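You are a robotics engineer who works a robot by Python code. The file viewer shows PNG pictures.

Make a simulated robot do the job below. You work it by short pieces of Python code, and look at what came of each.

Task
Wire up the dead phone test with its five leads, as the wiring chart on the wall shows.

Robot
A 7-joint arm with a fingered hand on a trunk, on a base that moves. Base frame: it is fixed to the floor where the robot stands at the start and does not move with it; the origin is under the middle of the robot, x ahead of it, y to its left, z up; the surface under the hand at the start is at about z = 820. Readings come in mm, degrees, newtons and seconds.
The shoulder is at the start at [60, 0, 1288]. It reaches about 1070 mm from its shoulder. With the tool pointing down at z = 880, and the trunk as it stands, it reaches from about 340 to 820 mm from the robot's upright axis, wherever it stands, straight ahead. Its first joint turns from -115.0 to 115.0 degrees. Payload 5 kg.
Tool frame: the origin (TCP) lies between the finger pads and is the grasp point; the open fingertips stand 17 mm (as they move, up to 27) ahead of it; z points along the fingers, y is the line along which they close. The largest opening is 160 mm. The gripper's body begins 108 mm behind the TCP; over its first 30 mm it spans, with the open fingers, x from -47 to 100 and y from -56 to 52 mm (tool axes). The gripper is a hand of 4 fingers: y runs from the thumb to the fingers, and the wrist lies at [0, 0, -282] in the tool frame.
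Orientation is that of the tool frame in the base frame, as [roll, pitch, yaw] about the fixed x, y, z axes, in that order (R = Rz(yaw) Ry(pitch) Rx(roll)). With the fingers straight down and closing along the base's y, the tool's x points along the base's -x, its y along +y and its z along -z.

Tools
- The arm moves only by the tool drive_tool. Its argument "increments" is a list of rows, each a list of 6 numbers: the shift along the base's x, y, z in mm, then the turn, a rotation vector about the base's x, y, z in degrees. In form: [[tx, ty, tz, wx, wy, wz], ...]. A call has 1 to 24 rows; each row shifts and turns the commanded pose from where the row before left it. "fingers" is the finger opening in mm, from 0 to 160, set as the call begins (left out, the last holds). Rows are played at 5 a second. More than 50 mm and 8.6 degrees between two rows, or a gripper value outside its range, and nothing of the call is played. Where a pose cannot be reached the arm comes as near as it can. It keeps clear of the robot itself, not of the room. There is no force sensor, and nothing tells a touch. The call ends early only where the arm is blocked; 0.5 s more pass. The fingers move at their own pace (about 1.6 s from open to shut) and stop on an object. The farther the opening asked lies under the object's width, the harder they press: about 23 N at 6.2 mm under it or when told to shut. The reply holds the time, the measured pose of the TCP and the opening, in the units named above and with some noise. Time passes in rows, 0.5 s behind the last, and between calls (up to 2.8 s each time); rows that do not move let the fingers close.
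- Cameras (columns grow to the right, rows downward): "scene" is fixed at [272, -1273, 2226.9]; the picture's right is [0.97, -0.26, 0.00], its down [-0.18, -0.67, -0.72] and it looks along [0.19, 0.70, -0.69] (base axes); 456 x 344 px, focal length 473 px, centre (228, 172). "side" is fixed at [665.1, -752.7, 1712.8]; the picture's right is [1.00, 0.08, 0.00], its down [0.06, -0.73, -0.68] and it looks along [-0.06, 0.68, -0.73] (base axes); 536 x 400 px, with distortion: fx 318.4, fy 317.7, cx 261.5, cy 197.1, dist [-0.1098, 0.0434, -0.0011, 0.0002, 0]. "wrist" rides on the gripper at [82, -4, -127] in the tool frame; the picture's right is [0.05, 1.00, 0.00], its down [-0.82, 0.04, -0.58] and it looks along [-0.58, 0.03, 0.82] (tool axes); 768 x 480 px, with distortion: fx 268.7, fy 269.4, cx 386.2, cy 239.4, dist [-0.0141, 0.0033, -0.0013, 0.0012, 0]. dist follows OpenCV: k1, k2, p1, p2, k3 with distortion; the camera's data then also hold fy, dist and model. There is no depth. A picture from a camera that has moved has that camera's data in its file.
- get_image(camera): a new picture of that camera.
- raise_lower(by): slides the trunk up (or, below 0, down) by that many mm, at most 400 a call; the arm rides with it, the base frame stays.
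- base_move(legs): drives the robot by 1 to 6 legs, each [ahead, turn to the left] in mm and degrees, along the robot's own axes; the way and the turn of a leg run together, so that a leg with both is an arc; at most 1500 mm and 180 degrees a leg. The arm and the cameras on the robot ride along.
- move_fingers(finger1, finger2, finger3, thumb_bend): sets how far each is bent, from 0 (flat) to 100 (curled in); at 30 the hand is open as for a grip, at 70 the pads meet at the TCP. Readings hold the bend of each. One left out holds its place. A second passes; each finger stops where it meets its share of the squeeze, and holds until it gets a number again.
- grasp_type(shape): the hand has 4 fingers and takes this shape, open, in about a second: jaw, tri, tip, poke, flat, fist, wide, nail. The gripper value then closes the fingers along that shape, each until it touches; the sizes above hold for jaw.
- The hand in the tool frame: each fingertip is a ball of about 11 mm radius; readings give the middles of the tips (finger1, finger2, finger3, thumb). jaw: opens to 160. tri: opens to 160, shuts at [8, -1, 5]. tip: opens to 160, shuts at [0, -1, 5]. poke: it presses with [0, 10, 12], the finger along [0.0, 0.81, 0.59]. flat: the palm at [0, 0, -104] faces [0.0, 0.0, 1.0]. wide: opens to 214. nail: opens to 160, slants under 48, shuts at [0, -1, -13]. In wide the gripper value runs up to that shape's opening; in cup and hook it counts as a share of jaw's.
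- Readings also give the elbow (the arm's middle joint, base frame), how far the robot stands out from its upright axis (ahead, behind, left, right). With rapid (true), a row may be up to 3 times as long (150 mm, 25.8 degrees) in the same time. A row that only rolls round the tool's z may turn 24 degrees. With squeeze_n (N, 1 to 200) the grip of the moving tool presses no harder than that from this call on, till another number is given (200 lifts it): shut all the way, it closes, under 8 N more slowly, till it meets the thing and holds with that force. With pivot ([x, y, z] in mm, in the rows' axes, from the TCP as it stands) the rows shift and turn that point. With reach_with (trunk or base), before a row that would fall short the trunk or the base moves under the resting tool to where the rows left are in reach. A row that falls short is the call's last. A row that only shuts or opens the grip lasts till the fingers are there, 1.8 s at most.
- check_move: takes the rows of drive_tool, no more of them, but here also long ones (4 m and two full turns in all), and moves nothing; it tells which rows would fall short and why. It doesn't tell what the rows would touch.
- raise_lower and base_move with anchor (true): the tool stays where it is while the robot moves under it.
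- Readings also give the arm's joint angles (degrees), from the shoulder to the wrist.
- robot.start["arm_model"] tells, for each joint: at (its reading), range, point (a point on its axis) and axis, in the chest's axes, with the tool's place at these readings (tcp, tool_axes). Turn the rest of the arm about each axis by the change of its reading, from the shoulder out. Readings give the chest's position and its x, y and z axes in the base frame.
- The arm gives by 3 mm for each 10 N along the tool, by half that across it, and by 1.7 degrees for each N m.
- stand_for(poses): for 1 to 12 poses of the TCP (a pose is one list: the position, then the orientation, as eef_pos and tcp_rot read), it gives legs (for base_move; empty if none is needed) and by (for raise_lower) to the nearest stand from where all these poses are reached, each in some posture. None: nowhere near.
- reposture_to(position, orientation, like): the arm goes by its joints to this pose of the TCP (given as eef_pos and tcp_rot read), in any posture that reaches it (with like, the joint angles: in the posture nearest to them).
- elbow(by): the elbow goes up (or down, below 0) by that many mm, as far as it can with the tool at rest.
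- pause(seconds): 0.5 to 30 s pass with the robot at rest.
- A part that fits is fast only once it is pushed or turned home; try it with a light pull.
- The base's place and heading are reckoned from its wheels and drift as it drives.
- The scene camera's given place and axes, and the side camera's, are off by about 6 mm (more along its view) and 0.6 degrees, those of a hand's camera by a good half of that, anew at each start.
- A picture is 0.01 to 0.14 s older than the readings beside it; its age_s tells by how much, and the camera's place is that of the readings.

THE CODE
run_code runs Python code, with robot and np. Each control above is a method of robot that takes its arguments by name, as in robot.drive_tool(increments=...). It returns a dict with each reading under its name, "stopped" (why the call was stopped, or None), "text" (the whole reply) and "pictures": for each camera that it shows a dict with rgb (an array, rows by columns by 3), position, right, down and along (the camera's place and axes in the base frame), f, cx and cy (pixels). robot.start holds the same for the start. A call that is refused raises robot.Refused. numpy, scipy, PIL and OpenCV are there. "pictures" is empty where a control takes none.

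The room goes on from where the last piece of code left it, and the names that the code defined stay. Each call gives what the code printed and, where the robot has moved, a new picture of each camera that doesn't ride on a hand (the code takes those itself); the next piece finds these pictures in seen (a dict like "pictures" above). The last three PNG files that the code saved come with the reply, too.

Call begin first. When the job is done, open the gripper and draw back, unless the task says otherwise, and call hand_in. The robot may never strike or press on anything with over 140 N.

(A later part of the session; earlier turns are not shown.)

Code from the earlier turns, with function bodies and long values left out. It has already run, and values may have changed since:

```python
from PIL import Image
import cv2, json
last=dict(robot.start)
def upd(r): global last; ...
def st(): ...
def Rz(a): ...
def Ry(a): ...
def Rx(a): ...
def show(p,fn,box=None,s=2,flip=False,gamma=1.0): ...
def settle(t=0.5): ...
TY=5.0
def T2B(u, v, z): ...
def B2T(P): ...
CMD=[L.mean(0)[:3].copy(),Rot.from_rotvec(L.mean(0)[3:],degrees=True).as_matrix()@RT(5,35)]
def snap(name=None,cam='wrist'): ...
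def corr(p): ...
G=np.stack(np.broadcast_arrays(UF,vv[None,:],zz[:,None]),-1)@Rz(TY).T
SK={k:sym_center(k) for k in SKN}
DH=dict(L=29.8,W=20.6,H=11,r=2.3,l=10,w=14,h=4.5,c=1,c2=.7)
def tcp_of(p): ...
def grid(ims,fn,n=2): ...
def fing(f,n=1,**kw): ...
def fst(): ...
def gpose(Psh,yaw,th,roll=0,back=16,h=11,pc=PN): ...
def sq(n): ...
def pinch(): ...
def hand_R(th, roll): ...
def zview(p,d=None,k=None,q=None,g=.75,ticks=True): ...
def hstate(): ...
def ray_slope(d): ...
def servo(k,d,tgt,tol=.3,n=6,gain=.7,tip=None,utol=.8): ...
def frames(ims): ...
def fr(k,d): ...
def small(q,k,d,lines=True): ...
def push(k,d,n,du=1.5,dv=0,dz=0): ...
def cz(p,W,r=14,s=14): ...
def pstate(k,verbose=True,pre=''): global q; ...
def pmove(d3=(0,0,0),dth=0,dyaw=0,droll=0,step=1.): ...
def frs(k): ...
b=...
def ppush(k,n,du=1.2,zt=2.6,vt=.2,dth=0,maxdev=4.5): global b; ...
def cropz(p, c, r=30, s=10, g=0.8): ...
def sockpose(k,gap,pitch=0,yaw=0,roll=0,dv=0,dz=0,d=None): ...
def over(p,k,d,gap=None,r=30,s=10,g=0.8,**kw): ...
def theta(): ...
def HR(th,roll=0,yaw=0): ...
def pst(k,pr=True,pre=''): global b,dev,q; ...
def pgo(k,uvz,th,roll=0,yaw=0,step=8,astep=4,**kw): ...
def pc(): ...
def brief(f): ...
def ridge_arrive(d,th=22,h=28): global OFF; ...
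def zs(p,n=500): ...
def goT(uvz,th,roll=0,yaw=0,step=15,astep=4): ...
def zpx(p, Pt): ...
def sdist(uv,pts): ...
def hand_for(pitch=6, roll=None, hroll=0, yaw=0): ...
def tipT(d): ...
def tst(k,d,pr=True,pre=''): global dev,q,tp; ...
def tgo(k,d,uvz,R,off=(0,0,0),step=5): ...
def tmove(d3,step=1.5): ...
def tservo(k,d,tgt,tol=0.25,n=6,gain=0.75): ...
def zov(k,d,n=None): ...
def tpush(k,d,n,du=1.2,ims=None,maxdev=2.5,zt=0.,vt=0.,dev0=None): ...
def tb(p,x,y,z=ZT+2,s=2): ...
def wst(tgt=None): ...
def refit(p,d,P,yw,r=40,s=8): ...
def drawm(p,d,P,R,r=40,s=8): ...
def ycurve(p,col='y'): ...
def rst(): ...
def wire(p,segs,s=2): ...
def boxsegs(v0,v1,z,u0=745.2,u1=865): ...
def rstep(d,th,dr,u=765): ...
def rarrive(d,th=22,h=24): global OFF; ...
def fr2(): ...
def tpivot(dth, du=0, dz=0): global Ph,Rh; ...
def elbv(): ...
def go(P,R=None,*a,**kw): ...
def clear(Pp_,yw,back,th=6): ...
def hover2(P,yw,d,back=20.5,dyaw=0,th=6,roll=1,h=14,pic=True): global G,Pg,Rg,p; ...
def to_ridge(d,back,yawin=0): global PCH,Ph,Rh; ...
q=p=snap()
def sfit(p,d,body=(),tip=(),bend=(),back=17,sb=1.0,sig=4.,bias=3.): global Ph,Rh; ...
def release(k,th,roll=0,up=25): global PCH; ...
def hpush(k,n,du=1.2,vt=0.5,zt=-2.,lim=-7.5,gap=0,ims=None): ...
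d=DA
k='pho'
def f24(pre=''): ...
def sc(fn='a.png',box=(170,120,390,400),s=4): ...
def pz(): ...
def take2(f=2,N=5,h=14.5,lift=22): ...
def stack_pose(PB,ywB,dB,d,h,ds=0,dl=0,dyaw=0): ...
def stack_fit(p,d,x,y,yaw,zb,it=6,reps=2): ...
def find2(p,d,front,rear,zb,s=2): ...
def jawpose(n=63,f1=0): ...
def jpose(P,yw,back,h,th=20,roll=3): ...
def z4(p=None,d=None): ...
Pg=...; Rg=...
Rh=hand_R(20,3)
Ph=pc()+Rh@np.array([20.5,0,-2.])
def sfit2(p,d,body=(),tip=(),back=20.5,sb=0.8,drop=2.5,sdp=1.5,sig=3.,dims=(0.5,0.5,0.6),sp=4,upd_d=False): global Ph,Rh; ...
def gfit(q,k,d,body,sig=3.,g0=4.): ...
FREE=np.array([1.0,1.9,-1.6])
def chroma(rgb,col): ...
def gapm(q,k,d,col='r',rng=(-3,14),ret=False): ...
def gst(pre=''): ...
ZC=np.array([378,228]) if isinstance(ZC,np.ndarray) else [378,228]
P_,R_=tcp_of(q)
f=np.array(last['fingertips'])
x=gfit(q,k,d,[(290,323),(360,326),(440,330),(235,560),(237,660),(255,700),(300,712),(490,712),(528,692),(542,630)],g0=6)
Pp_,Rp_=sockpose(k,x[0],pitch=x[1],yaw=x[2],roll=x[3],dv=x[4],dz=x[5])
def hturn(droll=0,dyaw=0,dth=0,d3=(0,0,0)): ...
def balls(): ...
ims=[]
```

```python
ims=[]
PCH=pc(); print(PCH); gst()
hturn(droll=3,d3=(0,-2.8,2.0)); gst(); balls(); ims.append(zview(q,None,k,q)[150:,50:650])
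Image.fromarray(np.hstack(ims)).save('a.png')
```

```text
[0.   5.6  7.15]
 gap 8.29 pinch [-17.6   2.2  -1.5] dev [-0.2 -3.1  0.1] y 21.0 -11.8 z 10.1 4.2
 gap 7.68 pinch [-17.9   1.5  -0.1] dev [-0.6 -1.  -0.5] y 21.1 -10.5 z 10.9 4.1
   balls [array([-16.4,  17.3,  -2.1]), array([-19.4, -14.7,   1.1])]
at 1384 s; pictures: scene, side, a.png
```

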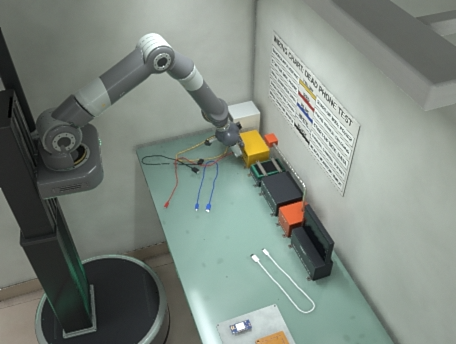

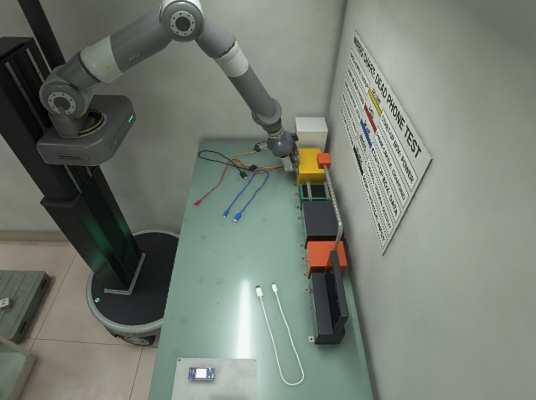

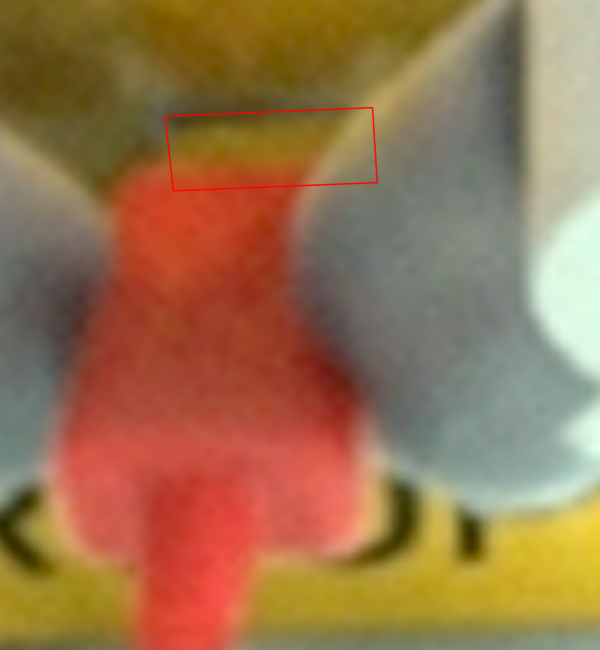

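```python
x=gfit(q,k,d,[(210,313),(300,316),(162,370),(107,600),(112,660),(160,712),(350,708),(415,630),(400,690)],g0=6)
Image.fromarray(over(q,k,d,x[0],r=30,s=9,pitch=x[1],yaw=x[2],roll=x[3],dv=x[4],dz=x[5])).save('a.png')
Pp_,Rp_=sockpose(k,x[0],pitch=x[1],yaw=x[2],roll=x[3],dv=x[4],dz=x[5]); P_,R_=tcp_of(q); f=np.array(last['fingertips'])
for i in (1,3): print((Rp_.T@(P_+R_@f[i]-Pp_)).round(1))
show(q,'w.png',None,1.5,True)
```

```text
gap,pitch,yaw,roll,dv,dz [ 6.41 -2.53 -4.02 -1.55  0.23  0.26] sd [0.61 1.03 0.51 1.52 0.22 0.27] res [ 4. -1.  2.  1.  2.  2. -1.  4. -0.]
[-11.2  15.9  -1.2]
[-11.9 -16.3   1.2]
at 1384 s; pictures: a.png, w.png
```

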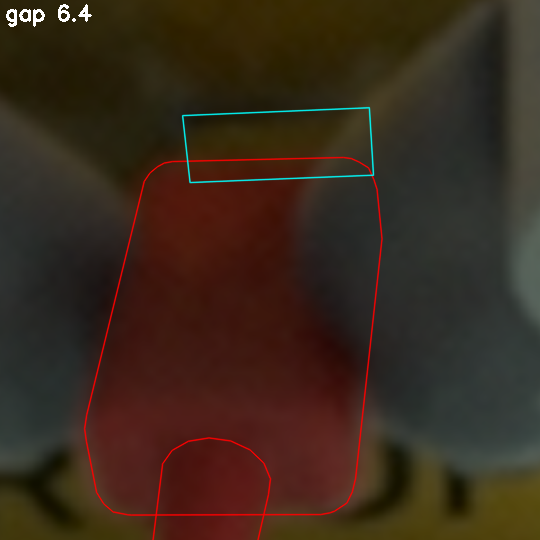

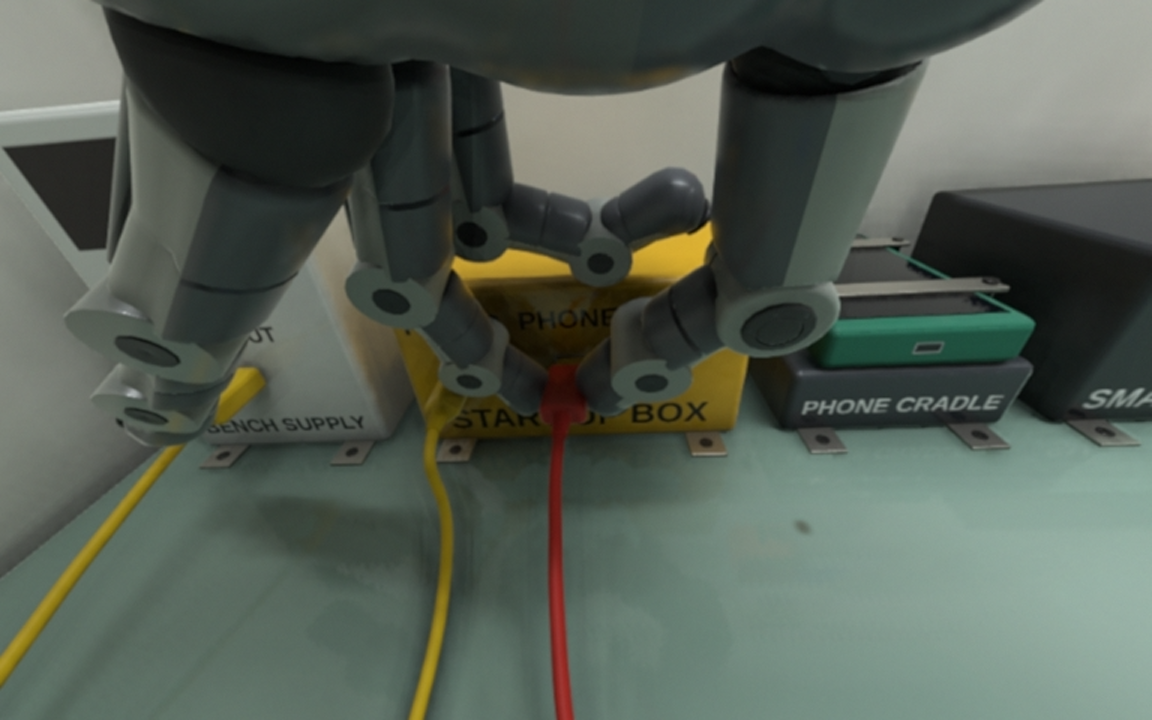

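```python
ims=[]
hturn(droll=1,d3=(0.5,-1.5,1.0)); gst(); balls(); ims.append(z4(q))
for i in range(3):
    tmove([2.0,0,0],step=2.5); gst(); balls(); ims.append(z4(q))
    if b[0]>-14.5: break
Image.fromarray(np.hstack(ims)).save('a.png')
```

```text
gap 7.67 pinch [-17.6   0.7  -0.1] dev [-0.8 -0.3 -1.5] y 23.2 -9.2 z 11.1 3.0
   balls [array([-16.4,  18.6,  -2.1]), array([-19.1, -14.4,   2.2])]
 gap 7.28 pinch [-17.2   0.7   0.2] dev [-2.4 -0.3 -1.2] y 23.2 -9.2 z 11.1 3.0
   balls [array([-15.9,  18.6,  -1.7]), array([-18.7, -14.4,   2.5])]
go err [-3.19  0.72 -3.36] [0.18 0.09 0.42]
 gap 7.47 pinch [-16.8   0.7  -0.1] dev [-3.9 -0.3 -1.5] y 23.2 -9.2 z 11.1 3.0
   balls [array([-15.5,  18.6,  -2. ]), array([-18.2, -14.4,   2.1])]
go err [-4.08  0.75 -3.46] [0.08 0.29 0.38]
 gap 6.47 pinch [-15.6   0.6   0.2] dev [-4.7 -0.4 -1.2] y 23.2 -9.2 z 11.1 3.0
   balls [array([-14.3,  18.5,  -1.7]), array([-17.1, -14.5,   2.5])]
at 1388 s; pictures: scene, side, a.png
```

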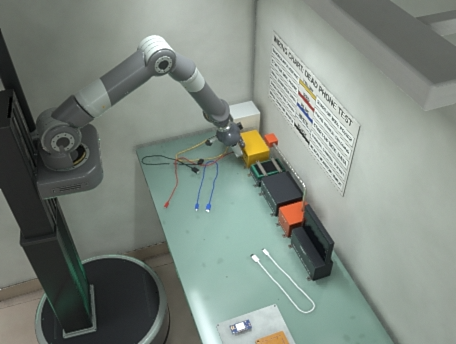

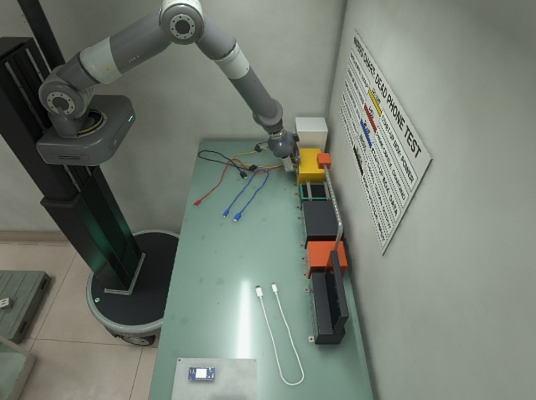

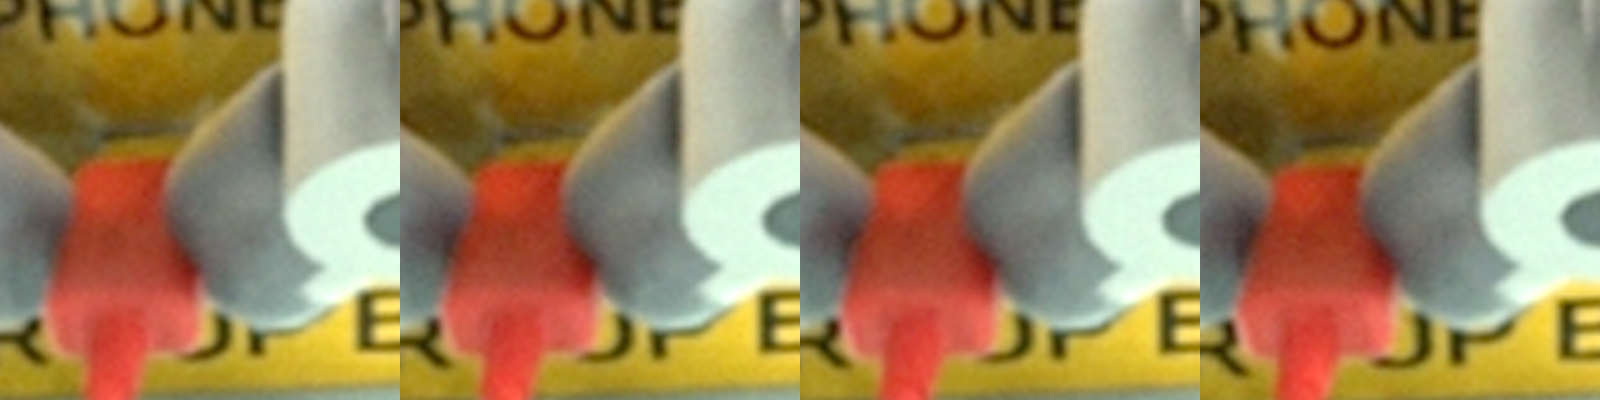

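```python
ims=[]
for i in range(3):
    tmove([1.3,-0.7,0.3],step=2.5); gst(); balls(); ims.append(z4(q))
    if b[0]>-13 or (dev-FREE)[0]<-7: break
Image.fromarray(np.hstack(ims)).save('a.png')
```

```text
go err [-4.94  1.23 -4.06] [0.08 0.29 0.38]
 gap 6.07 pinch [-14.6   0.5   0.3] dev [-5.1  0.2 -1.3] y 23.2 -9.2 z 11.1 3.0
   balls [array([-13.4,  18.4,  -1.5]), array([-16.1, -14.6,   2.6])]
go err [-2.79  1.71 -3.66] [0.08 0.19 0.48]
 gap 5.66 pinch [-11.8   1.1  -0.1] dev [-3.5  1.5 -2.1] y 21.1 -13.6 z 9.3 5.1
   balls [array([-10.6,  16.7,  -0.3]), array([-12.8, -18.2,  -0.4])]
at 1390 s; pictures: scene, side, a.png
```

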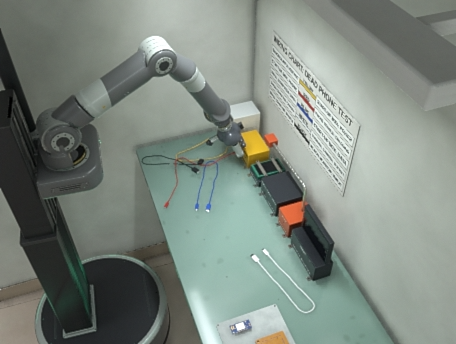

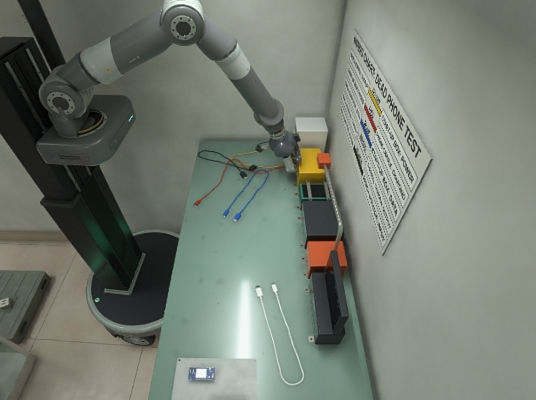

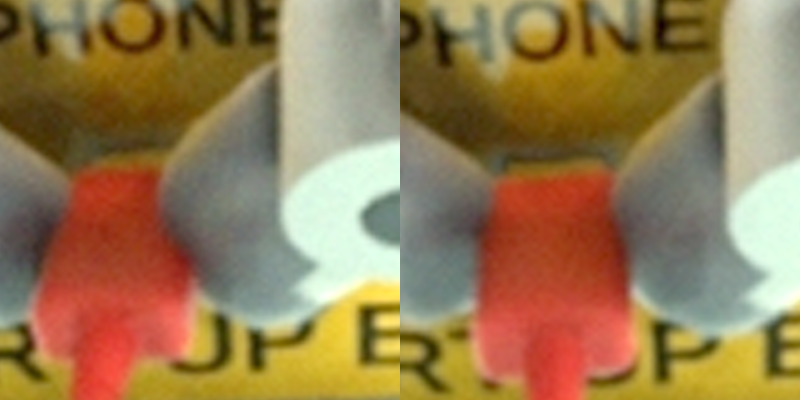

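```python
ims=[]; PCH=pc()
tmove([-3,0.8,0.5],step=2.5); gst(); balls(); ims.append(z4(q))
for i in range(3):
    tmove([-1.0,0,0],step=2.5); gst(); ims.append(z4(q))
Image.fromarray(np.hstack(ims)).save('a.png')
```

```text
go err [-0.13 -1.02 -4.86] [-0.01  0.29  0.45]
 gap 5.28 pinch [-11.9  -1.8  -0.1] dev [-0.8 -1.4 -2.5] y 23.3 -10.9 z 11.6 4.0
   balls [array([-10.2,  17. ,  -2.2]), array([-13.4, -17.7,   1.1])]
go err [ 0.76 -0.73 -4.36] [-0.01  0.19  0.45]
 gap 4.87 pinch [-12.1   1.1   1.7] dev [ 0.1  1.5 -0.6] y 18.6 -17.2 z 11.1 5.4
go err [ 1.56  2.95 -3.06] [ 0.19 -0.21  0.52]
 gap 4.52 pinch [-12.   -1.2   1. ] dev [ 1.1 -0.8 -1.4] y 22.3 -11.3 z 12.1 3.9
go err [ 2.75  1.34 -2.86] [ 0.18 -0.11  0.42]
 gap 4.59 pinch [-12.2  -1.    1. ] dev [ 2.  -0.6 -1.4] y 22.3 -11.3 z 12.1 3.9
at 1395 s; pictures: scene, side, a.png
```

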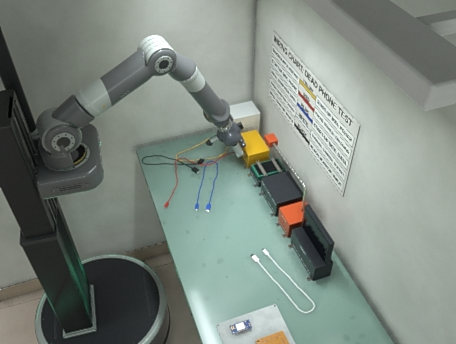

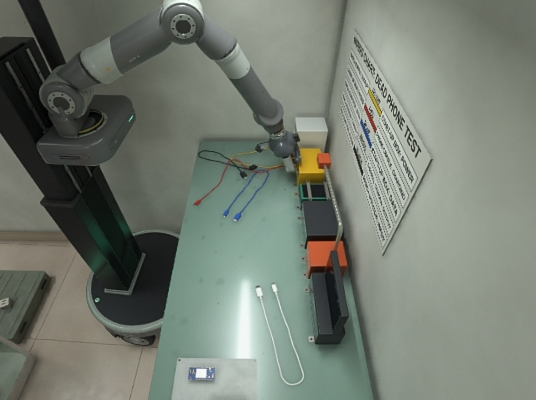

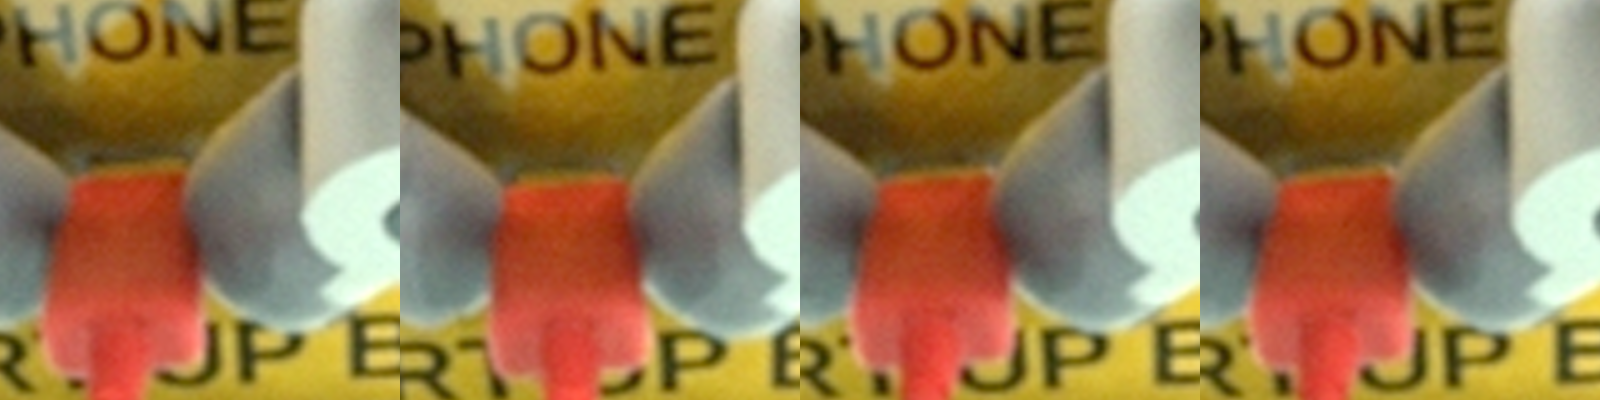

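```python
tmove([1.5,0,0],step=2.5)
upd(robot.move_fingers(finger2=63,thumb_bend=63)); f24()
PCH=np.array([0,0,5.]); tmove([-4,0,1],step=4)
FREE=np.array([1.0,1.3,-2.0])
pgo(k,[-42,0,22],24,roll=6,step=8); settle(); gst()
Image.fromarray(np.hstack([over(q,k,d,4.2,r=30,s=9),over(q,k,d,None,r=30,s=9)])).save('a.png'); show(q,'w.png',None,1.2,True); st()
```

```text
1396.7 [0.0, 62.0, 100.0, 62.0] [-0.4 25.5  6.5] [  0.4 -26.9   4.5] gap 28.4
go err [ 1.75  0.36 -4.36] [ 0.   -0.21  0.25]
 gap 5.22 pinch [-40.5  -0.1  21.9] dev [ 1.5 -0.1 -0.1] y 25.5 -26.9 z 6.5 4.5
t 1399.4 pos [686.5, 207.7, 893.6] rot [173.4, 23.7, -177.5] w 142.5 J [-16.6, 53.2, 2.0, 100.4, -31.1, 2.6, -46.9] elb [381.6, 95.3, 1485.4] chest [0.8, 0.4, 1284.4]
at 1399 s; pictures: scene, side, a.png, w.png
```

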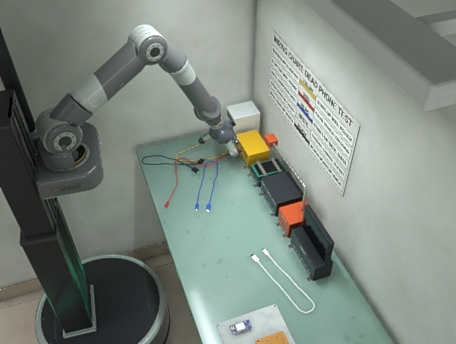

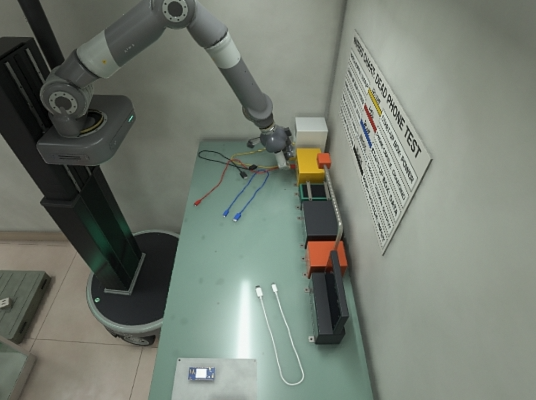

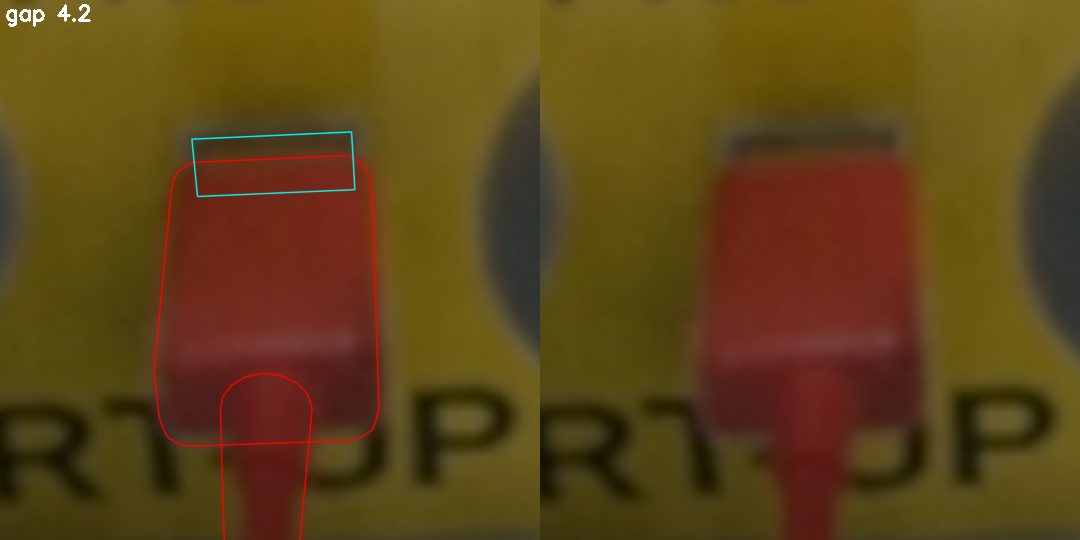

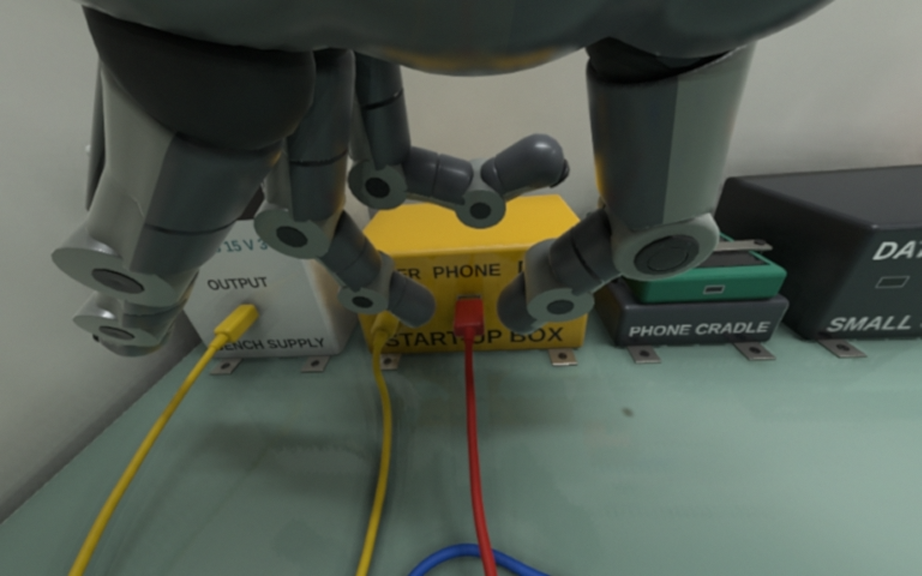

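```python
ims=[]
pgo(k,[-43,0,8],26,roll=6,step=8); settle(); gst()
FREE=dev.copy()
pgo(k,[-43,0,-1],26,roll=6,step=4); settle(); gst()
upd(robot.move_fingers(finger2=66,thumb_bend=66)); gst(); balls(); ims.append(z4(q))
tmove([0,np.clip(-b[1],-2,2),np.clip(-0.7-b[2],-2,2)])
upd(robot.move_fingers(finger2=68,thumb_bend=68)); gst(); balls(); ims.append(z4(q))
upd(robot.move_fingers(finger2=71,thumb_bend=70)); PCH=pc(); gst(); balls(); ims.append(z4(q))
Image.fromarray(np.hstack(ims)).save('a.png')
```

```text
go err [ 0.34  2.49 -3.66] [0.21 0.06 0.52]
 gap 3.98 pinch [-42.6   0.5   7.1] dev [ 0.4  0.5 -0.9] y 25.5 -26.9 z 6.5 4.5
 gap 3.47 pinch [-43.   -0.   -0.5] dev [-0.  -0.   0.5] y 25.5 -26.9 z 6.5 4.5
 gap 3.4 pinch [-43.    0.   -0.4] dev [0.  0.  0.6] y 18.7 -21.5 z 6.5 3.9
   balls [array([-42.8,  18.8,   0.1]), array([-43.5, -21.5,  -1.9])]
 gap 3.4 pinch [-43.    0.   -0.4] dev [0.  0.  0.8] y 14.6 -16.8 z 7.1 3.8
   balls [array([-41.7,  14.7,  -0.5]), array([-42.9, -16.8,  -1. ])]
 gap 3.52 pinch [-43.1  -0.4  -1. ] dev [-0.4 -0.2  0.8] y 11.2 -13.7 z 6.0 5.2
   balls [array([-42.9,  11. ,  -0. ]), array([-43.2, -13.8,  -2.1])]
at 1406 s; pictures: scene, side, a.png
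```

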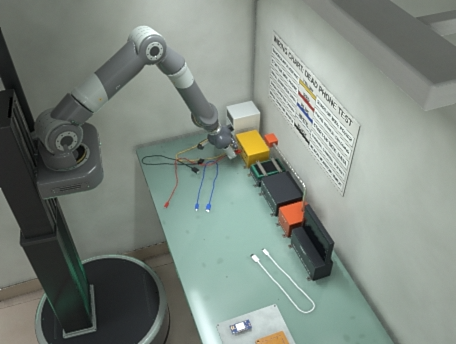

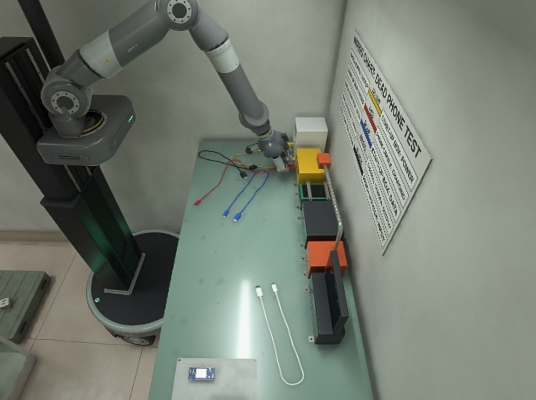

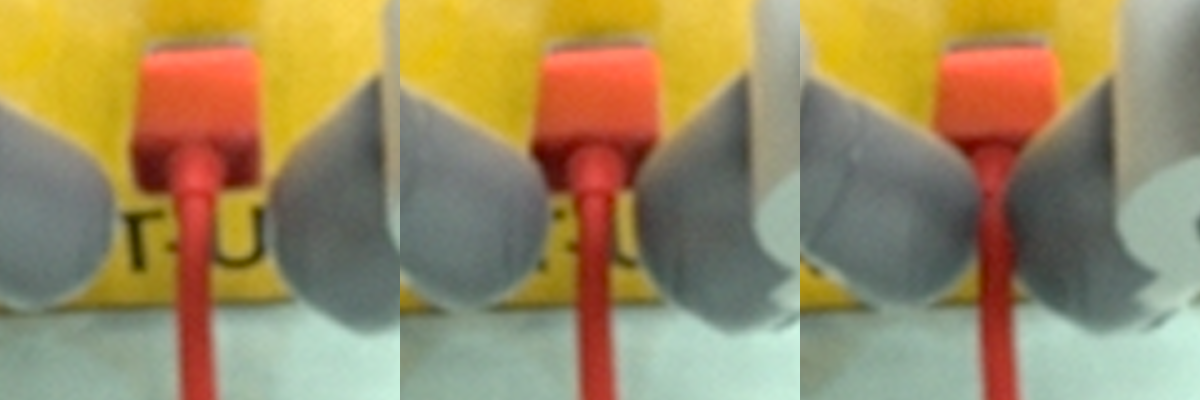

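```python
def hpush(n,du=1.3,vt=0.,zt=-0.8,lim=-7.3,ims=None):
    for i in range(n):
        tmove([du,np.clip(0.4*(vt-b[1]),-.4,.4),np.clip(0.4*(zt-b[2]),-.4,.4)]); gst()
        if ims is not None: ims.append(cv2.resize(z4(q),(266,266),interpolation=cv2.INTER_AREA))
        if (dev-FREE)[0]<lim: break
ims=[]; hpush(11,lim=-6.6,ims=ims); grid(ims,'a.png',6)
```

```text
gap 3.65 pinch [-42.6  -0.3  -1.3] dev [-1.3 -0.3  0.4] y 11.2 -14.0 z 6.0 5.1
 gap 3.44 pinch [-42.5  -0.5  -1. ] dev [-2.4 -0.5  0.5] y 11.2 -14.0 z 6.0 5.1
 gap 3.33 pinch [-42.4  -0.7  -0.6] dev [-3.6 -0.9  0.9] y 11.2 -14.0 z 6.0 5.1
go err [-2.3   0.29 -3.64] [0.1  0.45 0.37]
 gap 3.2 pinch [-41.8  -0.3  -1.1] dev [-4.4 -0.8  0.4] y 11.2 -13.7 z 6.0 3.5
go err [-3.48  0.46 -3.17] [-0.07  0.14  0.39]
 gap 2.73 pinch [-40.8  -0.   -1.3] dev [-4.7 -0.7  0.1] y 11.2 -13.5 z 4.7 5.7
go err [-4.58  0.13 -3.87] [-0.25  0.24  0.2 ]
 gap 2.5 pinch [-40.6  -0.6  -1.1] dev [-5.8 -1.3  0.1] y 11.2 -13.5 z 4.7 5.7
go err [-4.65  0.07 -4.91] [-0.17  0.34  0.34]
 gap 0.52 pinch [-38.5  -0.7  -0.9] dev [-5.  -1.6  0.2] y 10.3 -13.5 z 4.3 5.7
go err [-5.22  0.78 -3.25] [-0.17  0.34  0.34]
 gap -1.11 pinch [-37.2  -0.1  -0.7] dev [-4.9 -1.3  0.3] y 11.2 -13.5 z 4.7 5.7
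go err [-6.21  1.02 -3.32] [-0.17  0.34  0.34]
 gap -1.12 pinch [-36.8   0.2  -0.9] dev [-5.9 -1.   0.1] y 11.2 -13.5 z 4.7 5.7
go err [-5.72 -0.12 -4.06] [-0.35  0.33  0.26]
 gap -0.78 pinch [-36.1   1.   -1.5] dev [-6.4 -0.1 -0.5] y 10.8 -13.4 z 6.4 3.2
go err [-5.45  0.37 -3.45] [-0.17  0.34  0.34]
 gap -0.88 pinch [-36.2  -1.1  -1.6] dev [-7.8 -1.9 -0.8] y 12.0 -12.4 z 6.1 3.4
at 1417 s; pictures: scene, side, a.png
```

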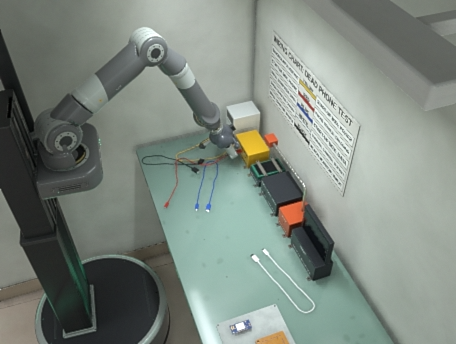

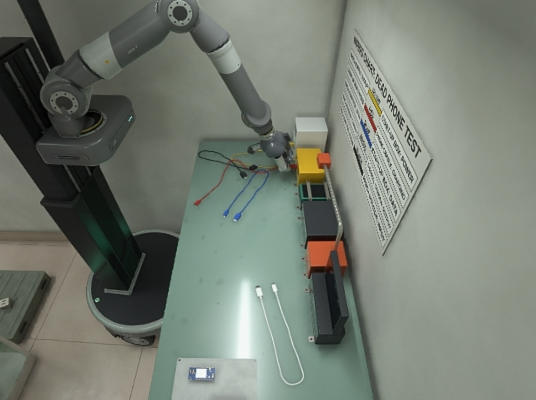

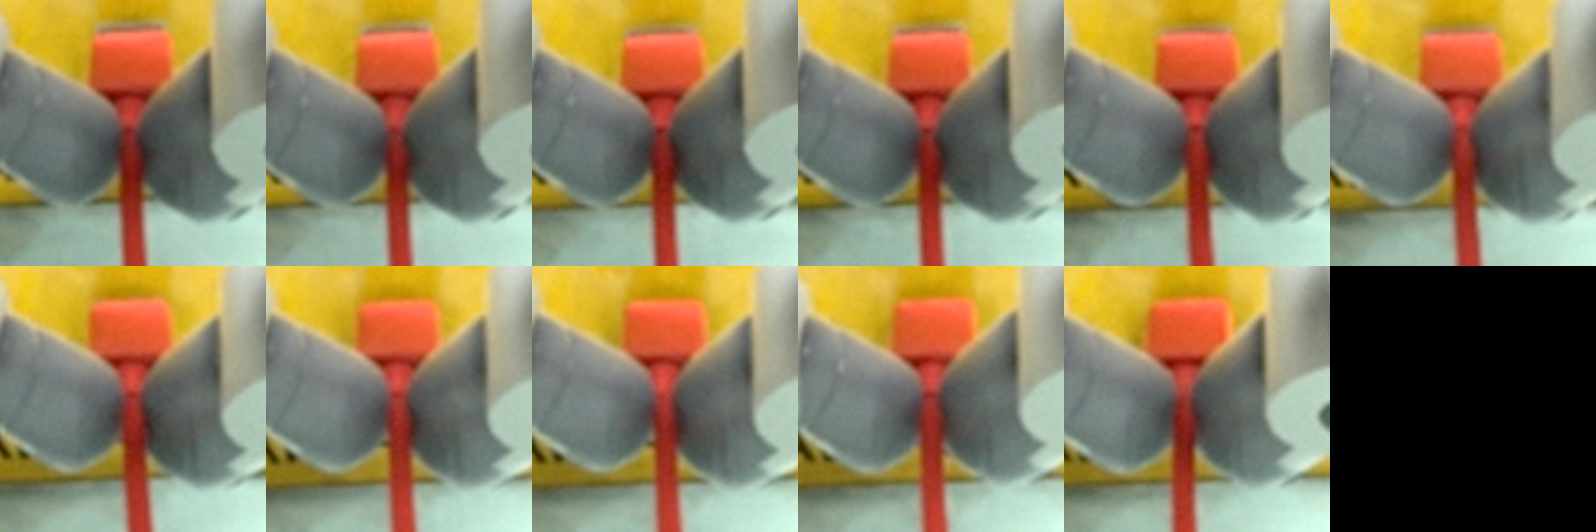

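```python
def finish(th=26,roll=6):
    global PCH
    tmove([(dev-FREE)[0]+0.5,0,0],step=2)
    upd(robot.move_fingers(finger2=63,thumb_bend=63))
    PCH=np.array([0,0,5.])
    pgo(k,[-43,0,25],th,roll=roll,step=8); settle(); gst()
    Image.fromarray(np.hstack([over(q,k,d,0,r=30,s=8),over(q,k,d,None,r=30,s=8)])).save('a.png')
finish()
goT((610,120,960),5,0,0,step=20); settle(); goT((520,130,965),-5,0,0,step=20); settle(); st()
p=corr(snap()); show(p,'w.png',None,2,True)
```

```text
gap -0.08 pinch [-42.5  -0.6  25.6] dev [ 0.5 -0.6  0.6] y 24.1 -26.3 z 6.4 4.1
t 1426.1 pos [509.6, 175.8, 967.2] rot [180.0, -5.0, -174.9] w 141.8 J [-3.7, 39.8, 20.2, 111.0, -30.2, 43.4, -70.6] elb [336.8, 33.0, 1558.1] chest [-0.2, 0.5, 1284.2]
at 1426 s; pictures: scene, side, a.png, w.png
```

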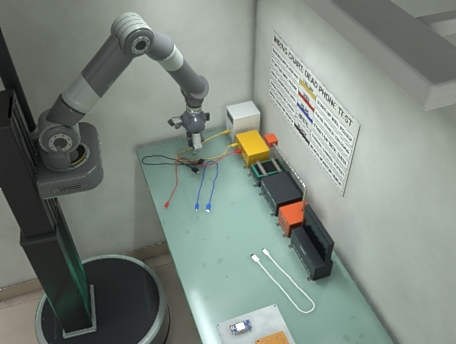

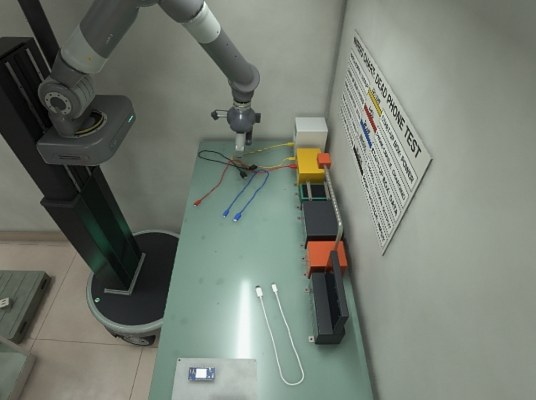

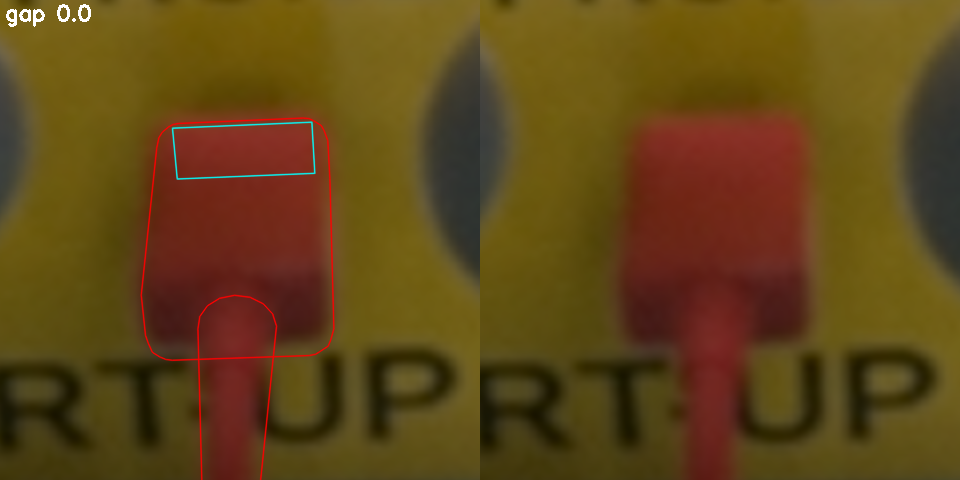

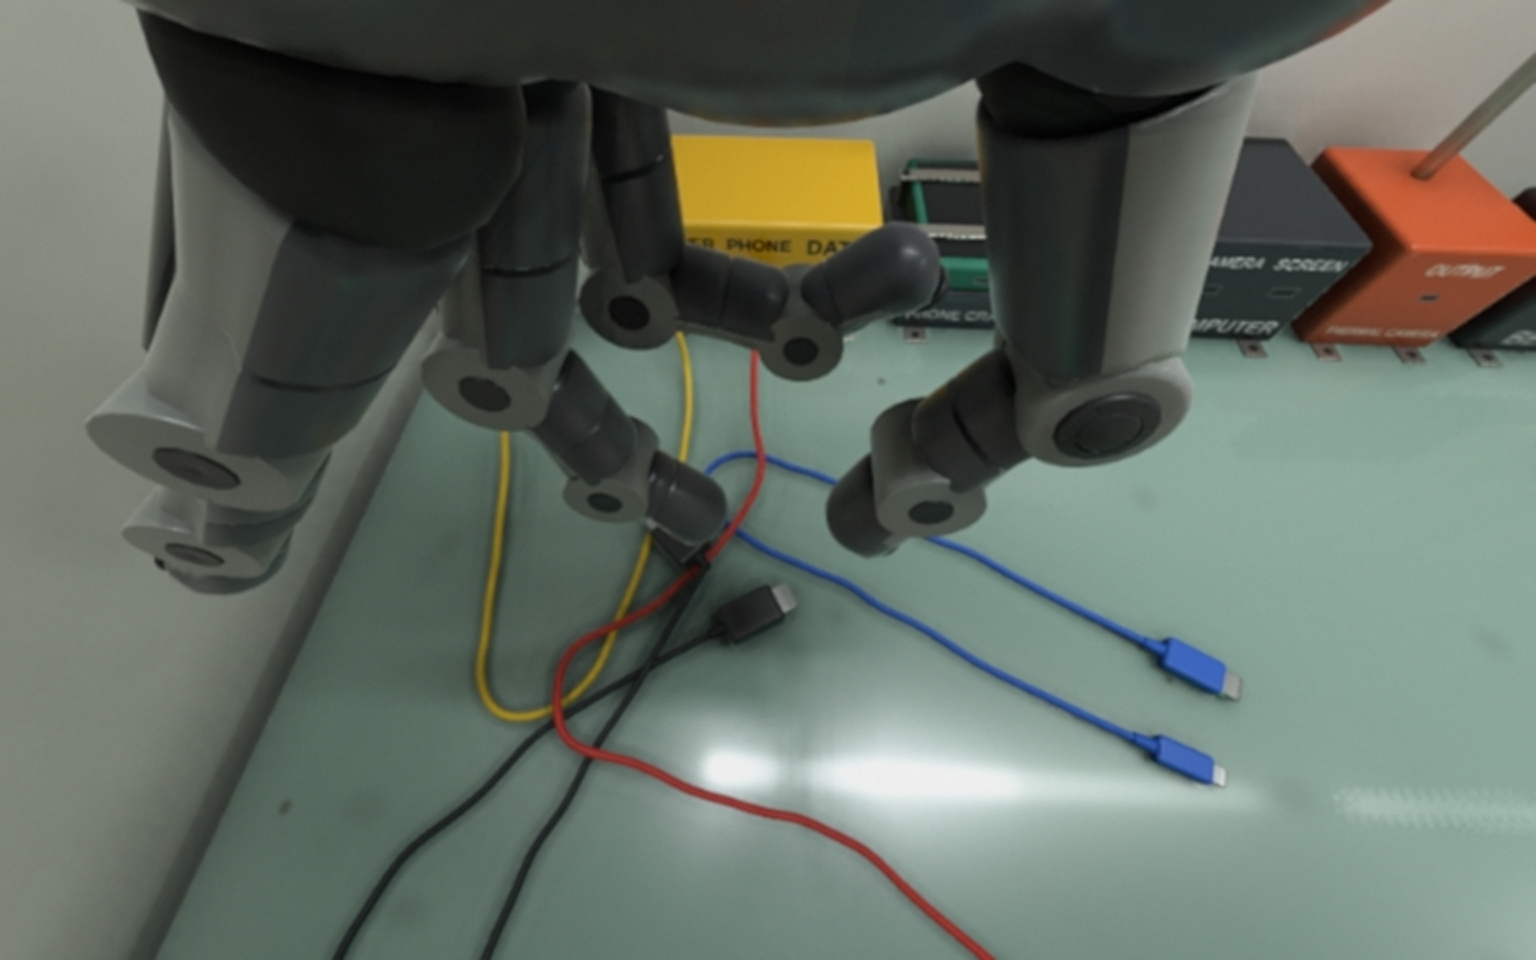

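```python
sq(200); upd(robot.grasp_type(shape='nail')); fing(30,n=2); PCH=pinch()
goT((580,190,905),4,2,35,step=20); settle(); st()
p=corr(snap()); show(p,'w.png',None,2,True)
```

```text
t 1434.0 pos [563.0, 241.9, 889.7] rot [177.8, 3.8, -140.0] w 30.0 J [-5.7, 53.5, 23.3, 101.6, -41.8, 32.9, -89.0] elb [387.3, 48.7, 1483.0] chest [-0.2, 0.6, 1284.2]
at 1434 s; pictures: scene, side, w.png
```

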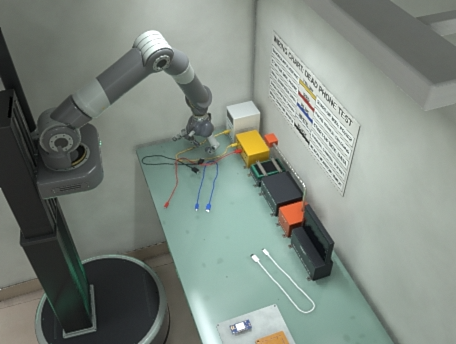

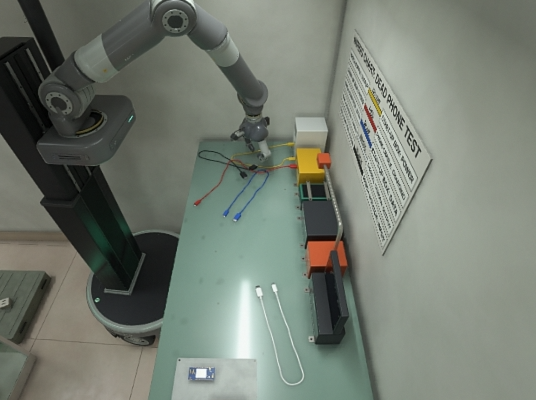

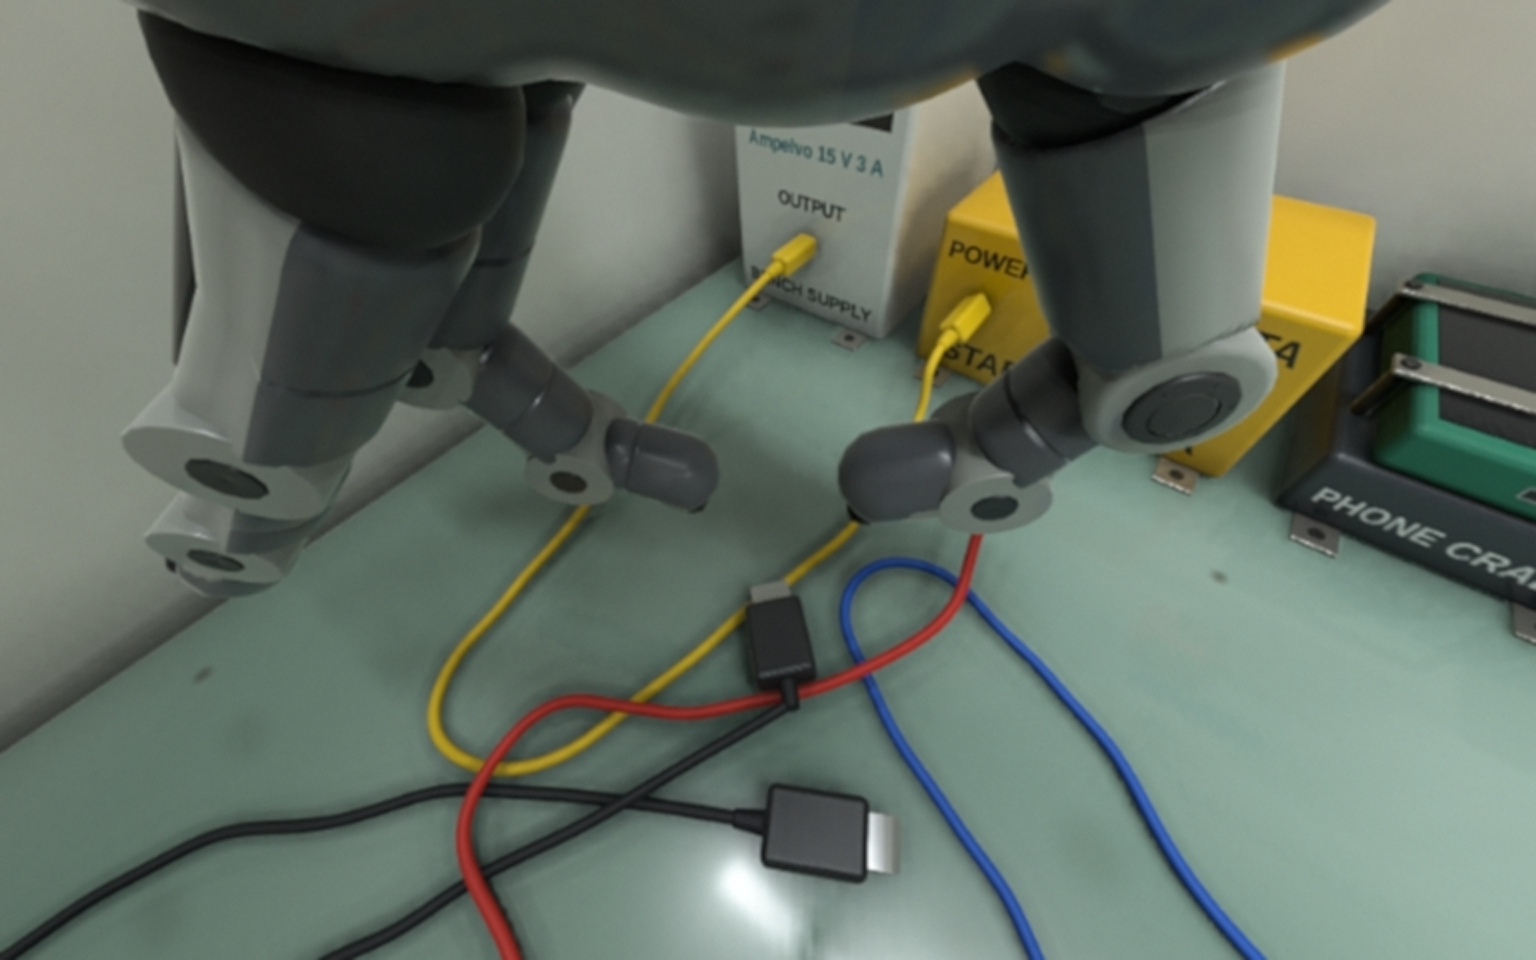

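```python
P2k,yw2k=find2(p,DH,(867,838),(768,825),0); a=drawm(p,DH,P2k,Rz(yw2k),r=45,s=5)
P,yw=find2(p,DH,(773,598),(786,668),2.5); print(B2T(P),B2T(P2k))
Image.fromarray(np.hstack([a,drawm(p,DH,P,Rz(yw),r=45,s=5)])).save('a.png')
for xy in [(470,880),(480,790),(600,702),(860,675),(450,700),(700,655)]: print(xy,tb(p,*xy),end='; ')
clear(P,yw,16)
```

```text
click [525.1 174.4 832.1] -53.9 len 27.7
plug [524.79 174.57 826.4 ] yaw -55.9 e 4.7
click [561.4 244.4 834.6] 51.8 len 25.5
plug [560.05 244.01 828.9 ] yaw 52.4 e 6.0
[579.19 194.27 828.9 ] [538.01 128.17 826.4 ]
(470, 880) [461. 213. 823.]; (480, 790) [476. 230. 823.]; (600, 702) [517. 221. 823.]; (860, 675) [578. 155. 823.]; (450, 700) [486. 263. 823.]; (700, 655) [550. 204. 823.]; f3 [495. 290. 840.]; f3dip [509. 275. 857.]; f3pip [526. 256. 879.]; f1 [455. 246. 834.]; ip [604. 149. 835.]; mcp [616. 132. 875.];
at 1434 s; pictures: a.png
```

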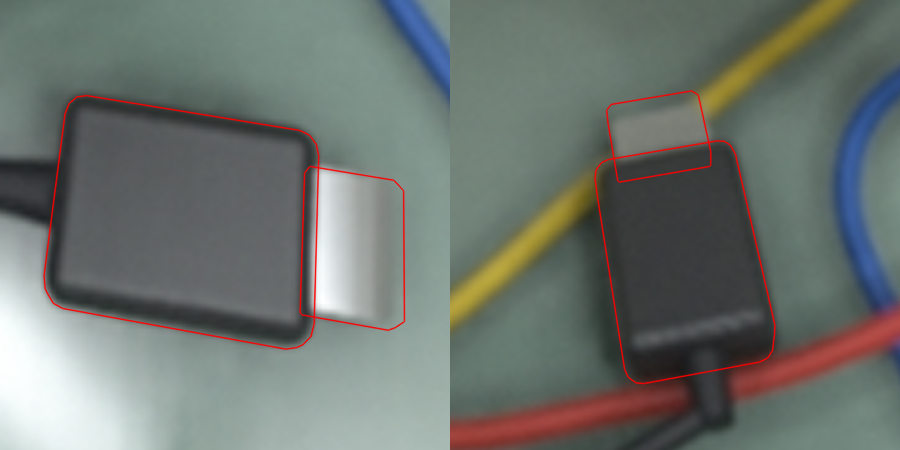

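```python
def hover3(P,yw,d,back=15,zb=0,th=4,roll=2,h=15):
    global Pg,Rg,G,p
    gp=lambda P,yw: gpose(P,yw,th,roll,back,h=11,pc=pinch())[:2]
    Pg,Rg=gp(P,yw)
    go(Pg+[0,0,zb+h+20],Rg,step=20,astep=6); go(Pg+[0,0,zb+h],Rg,step=8); settle()
    p=corr(snap()); P2,yw2,e=stack_fit(p,d,P[0],P[1],yw,zb)
    off=tcp_of(p)[0]-CMD[0]
    print('seen',np.array(B2T(P2)).round(1),round(yw2-TY,1),'e',round(e,1),'shift',(P2-P).round(1),'off',off.round(1)); st()
    Pg,Rg=gp(P2,yw2); Pg=Pg-np.array([off[0],off[1],0]); G=dict(P=P2,yaw=yw2,back=back,zb=zb,th=th,roll=roll)
    Image.fromarray(np.hstack([drawm(p,d,P2,Rz(yw2),r=40,s=6),cv2.resize(np.ascontiguousarray(p['rgb'][::-1,::-1]),(768,480))])).save('b.png')
def take3(f=2,N=5,h=14.5,lift=14,wait=2):
    global Rh,Ph,PCH
    h=h+G['zb']
    go(Pg+[0,0,h-11+4],Rg,step=5); settle()
    dz=np.mean([(settle(),pz())[1] for i in range(2)])-(h+4)
    Pb=Pg+[0,0,h-11-np.clip(dz,-2.5,2.5)]
    go(Pb,Rg,step=2); settle(); a=snap(); print('dz %.1f h %.1f'%(dz,pz()))
    fing(f,n=1,squeeze_n=N); print('w',last['width'],last['bend']); b=snap()
    go(Pb+[0,0,5],Rg,step=.6); settle(); print('w',last['width']); c_=snap()
    go(Pb+[0,0,lift],Rg,step=3); upd(robot.pause(seconds=wait)); fst(); d_=snap()
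    PCH=pinch(); Rh=hand_R(G['th'],G['roll']); Ph=pinch()+Rh@np.array([G['back'],0,-(h-G['zb']-d['H']/2+.5)])
    Image.fromarray(np.hstack([z4(a),z4(b),z4(c_),z4(d_,d)])).save('a.png'); return d_
ZC=np.array([378,236]); d=DH
hover3(P,yw,d,back=15,zb=3)
```

```text
seen [578.3 192.2 829.4] 47.0 e 5.5 shift [-0.7 -2.1  0.5] off [ 0.1  1.5 -3.2]
t 1436.4 pos [552.3, 234.9, 835.3] rot [177.8, 4.0, -127.6] w 30.0 J [-5.0, 59.8, 22.9, 100.7, -46.7, 28.6, -96.6] elb [408.3, 45.0, 1446.2] chest [-0.2, 0.5, 1284.2]
at 1436 s; pictures: scene, side, b.png
```

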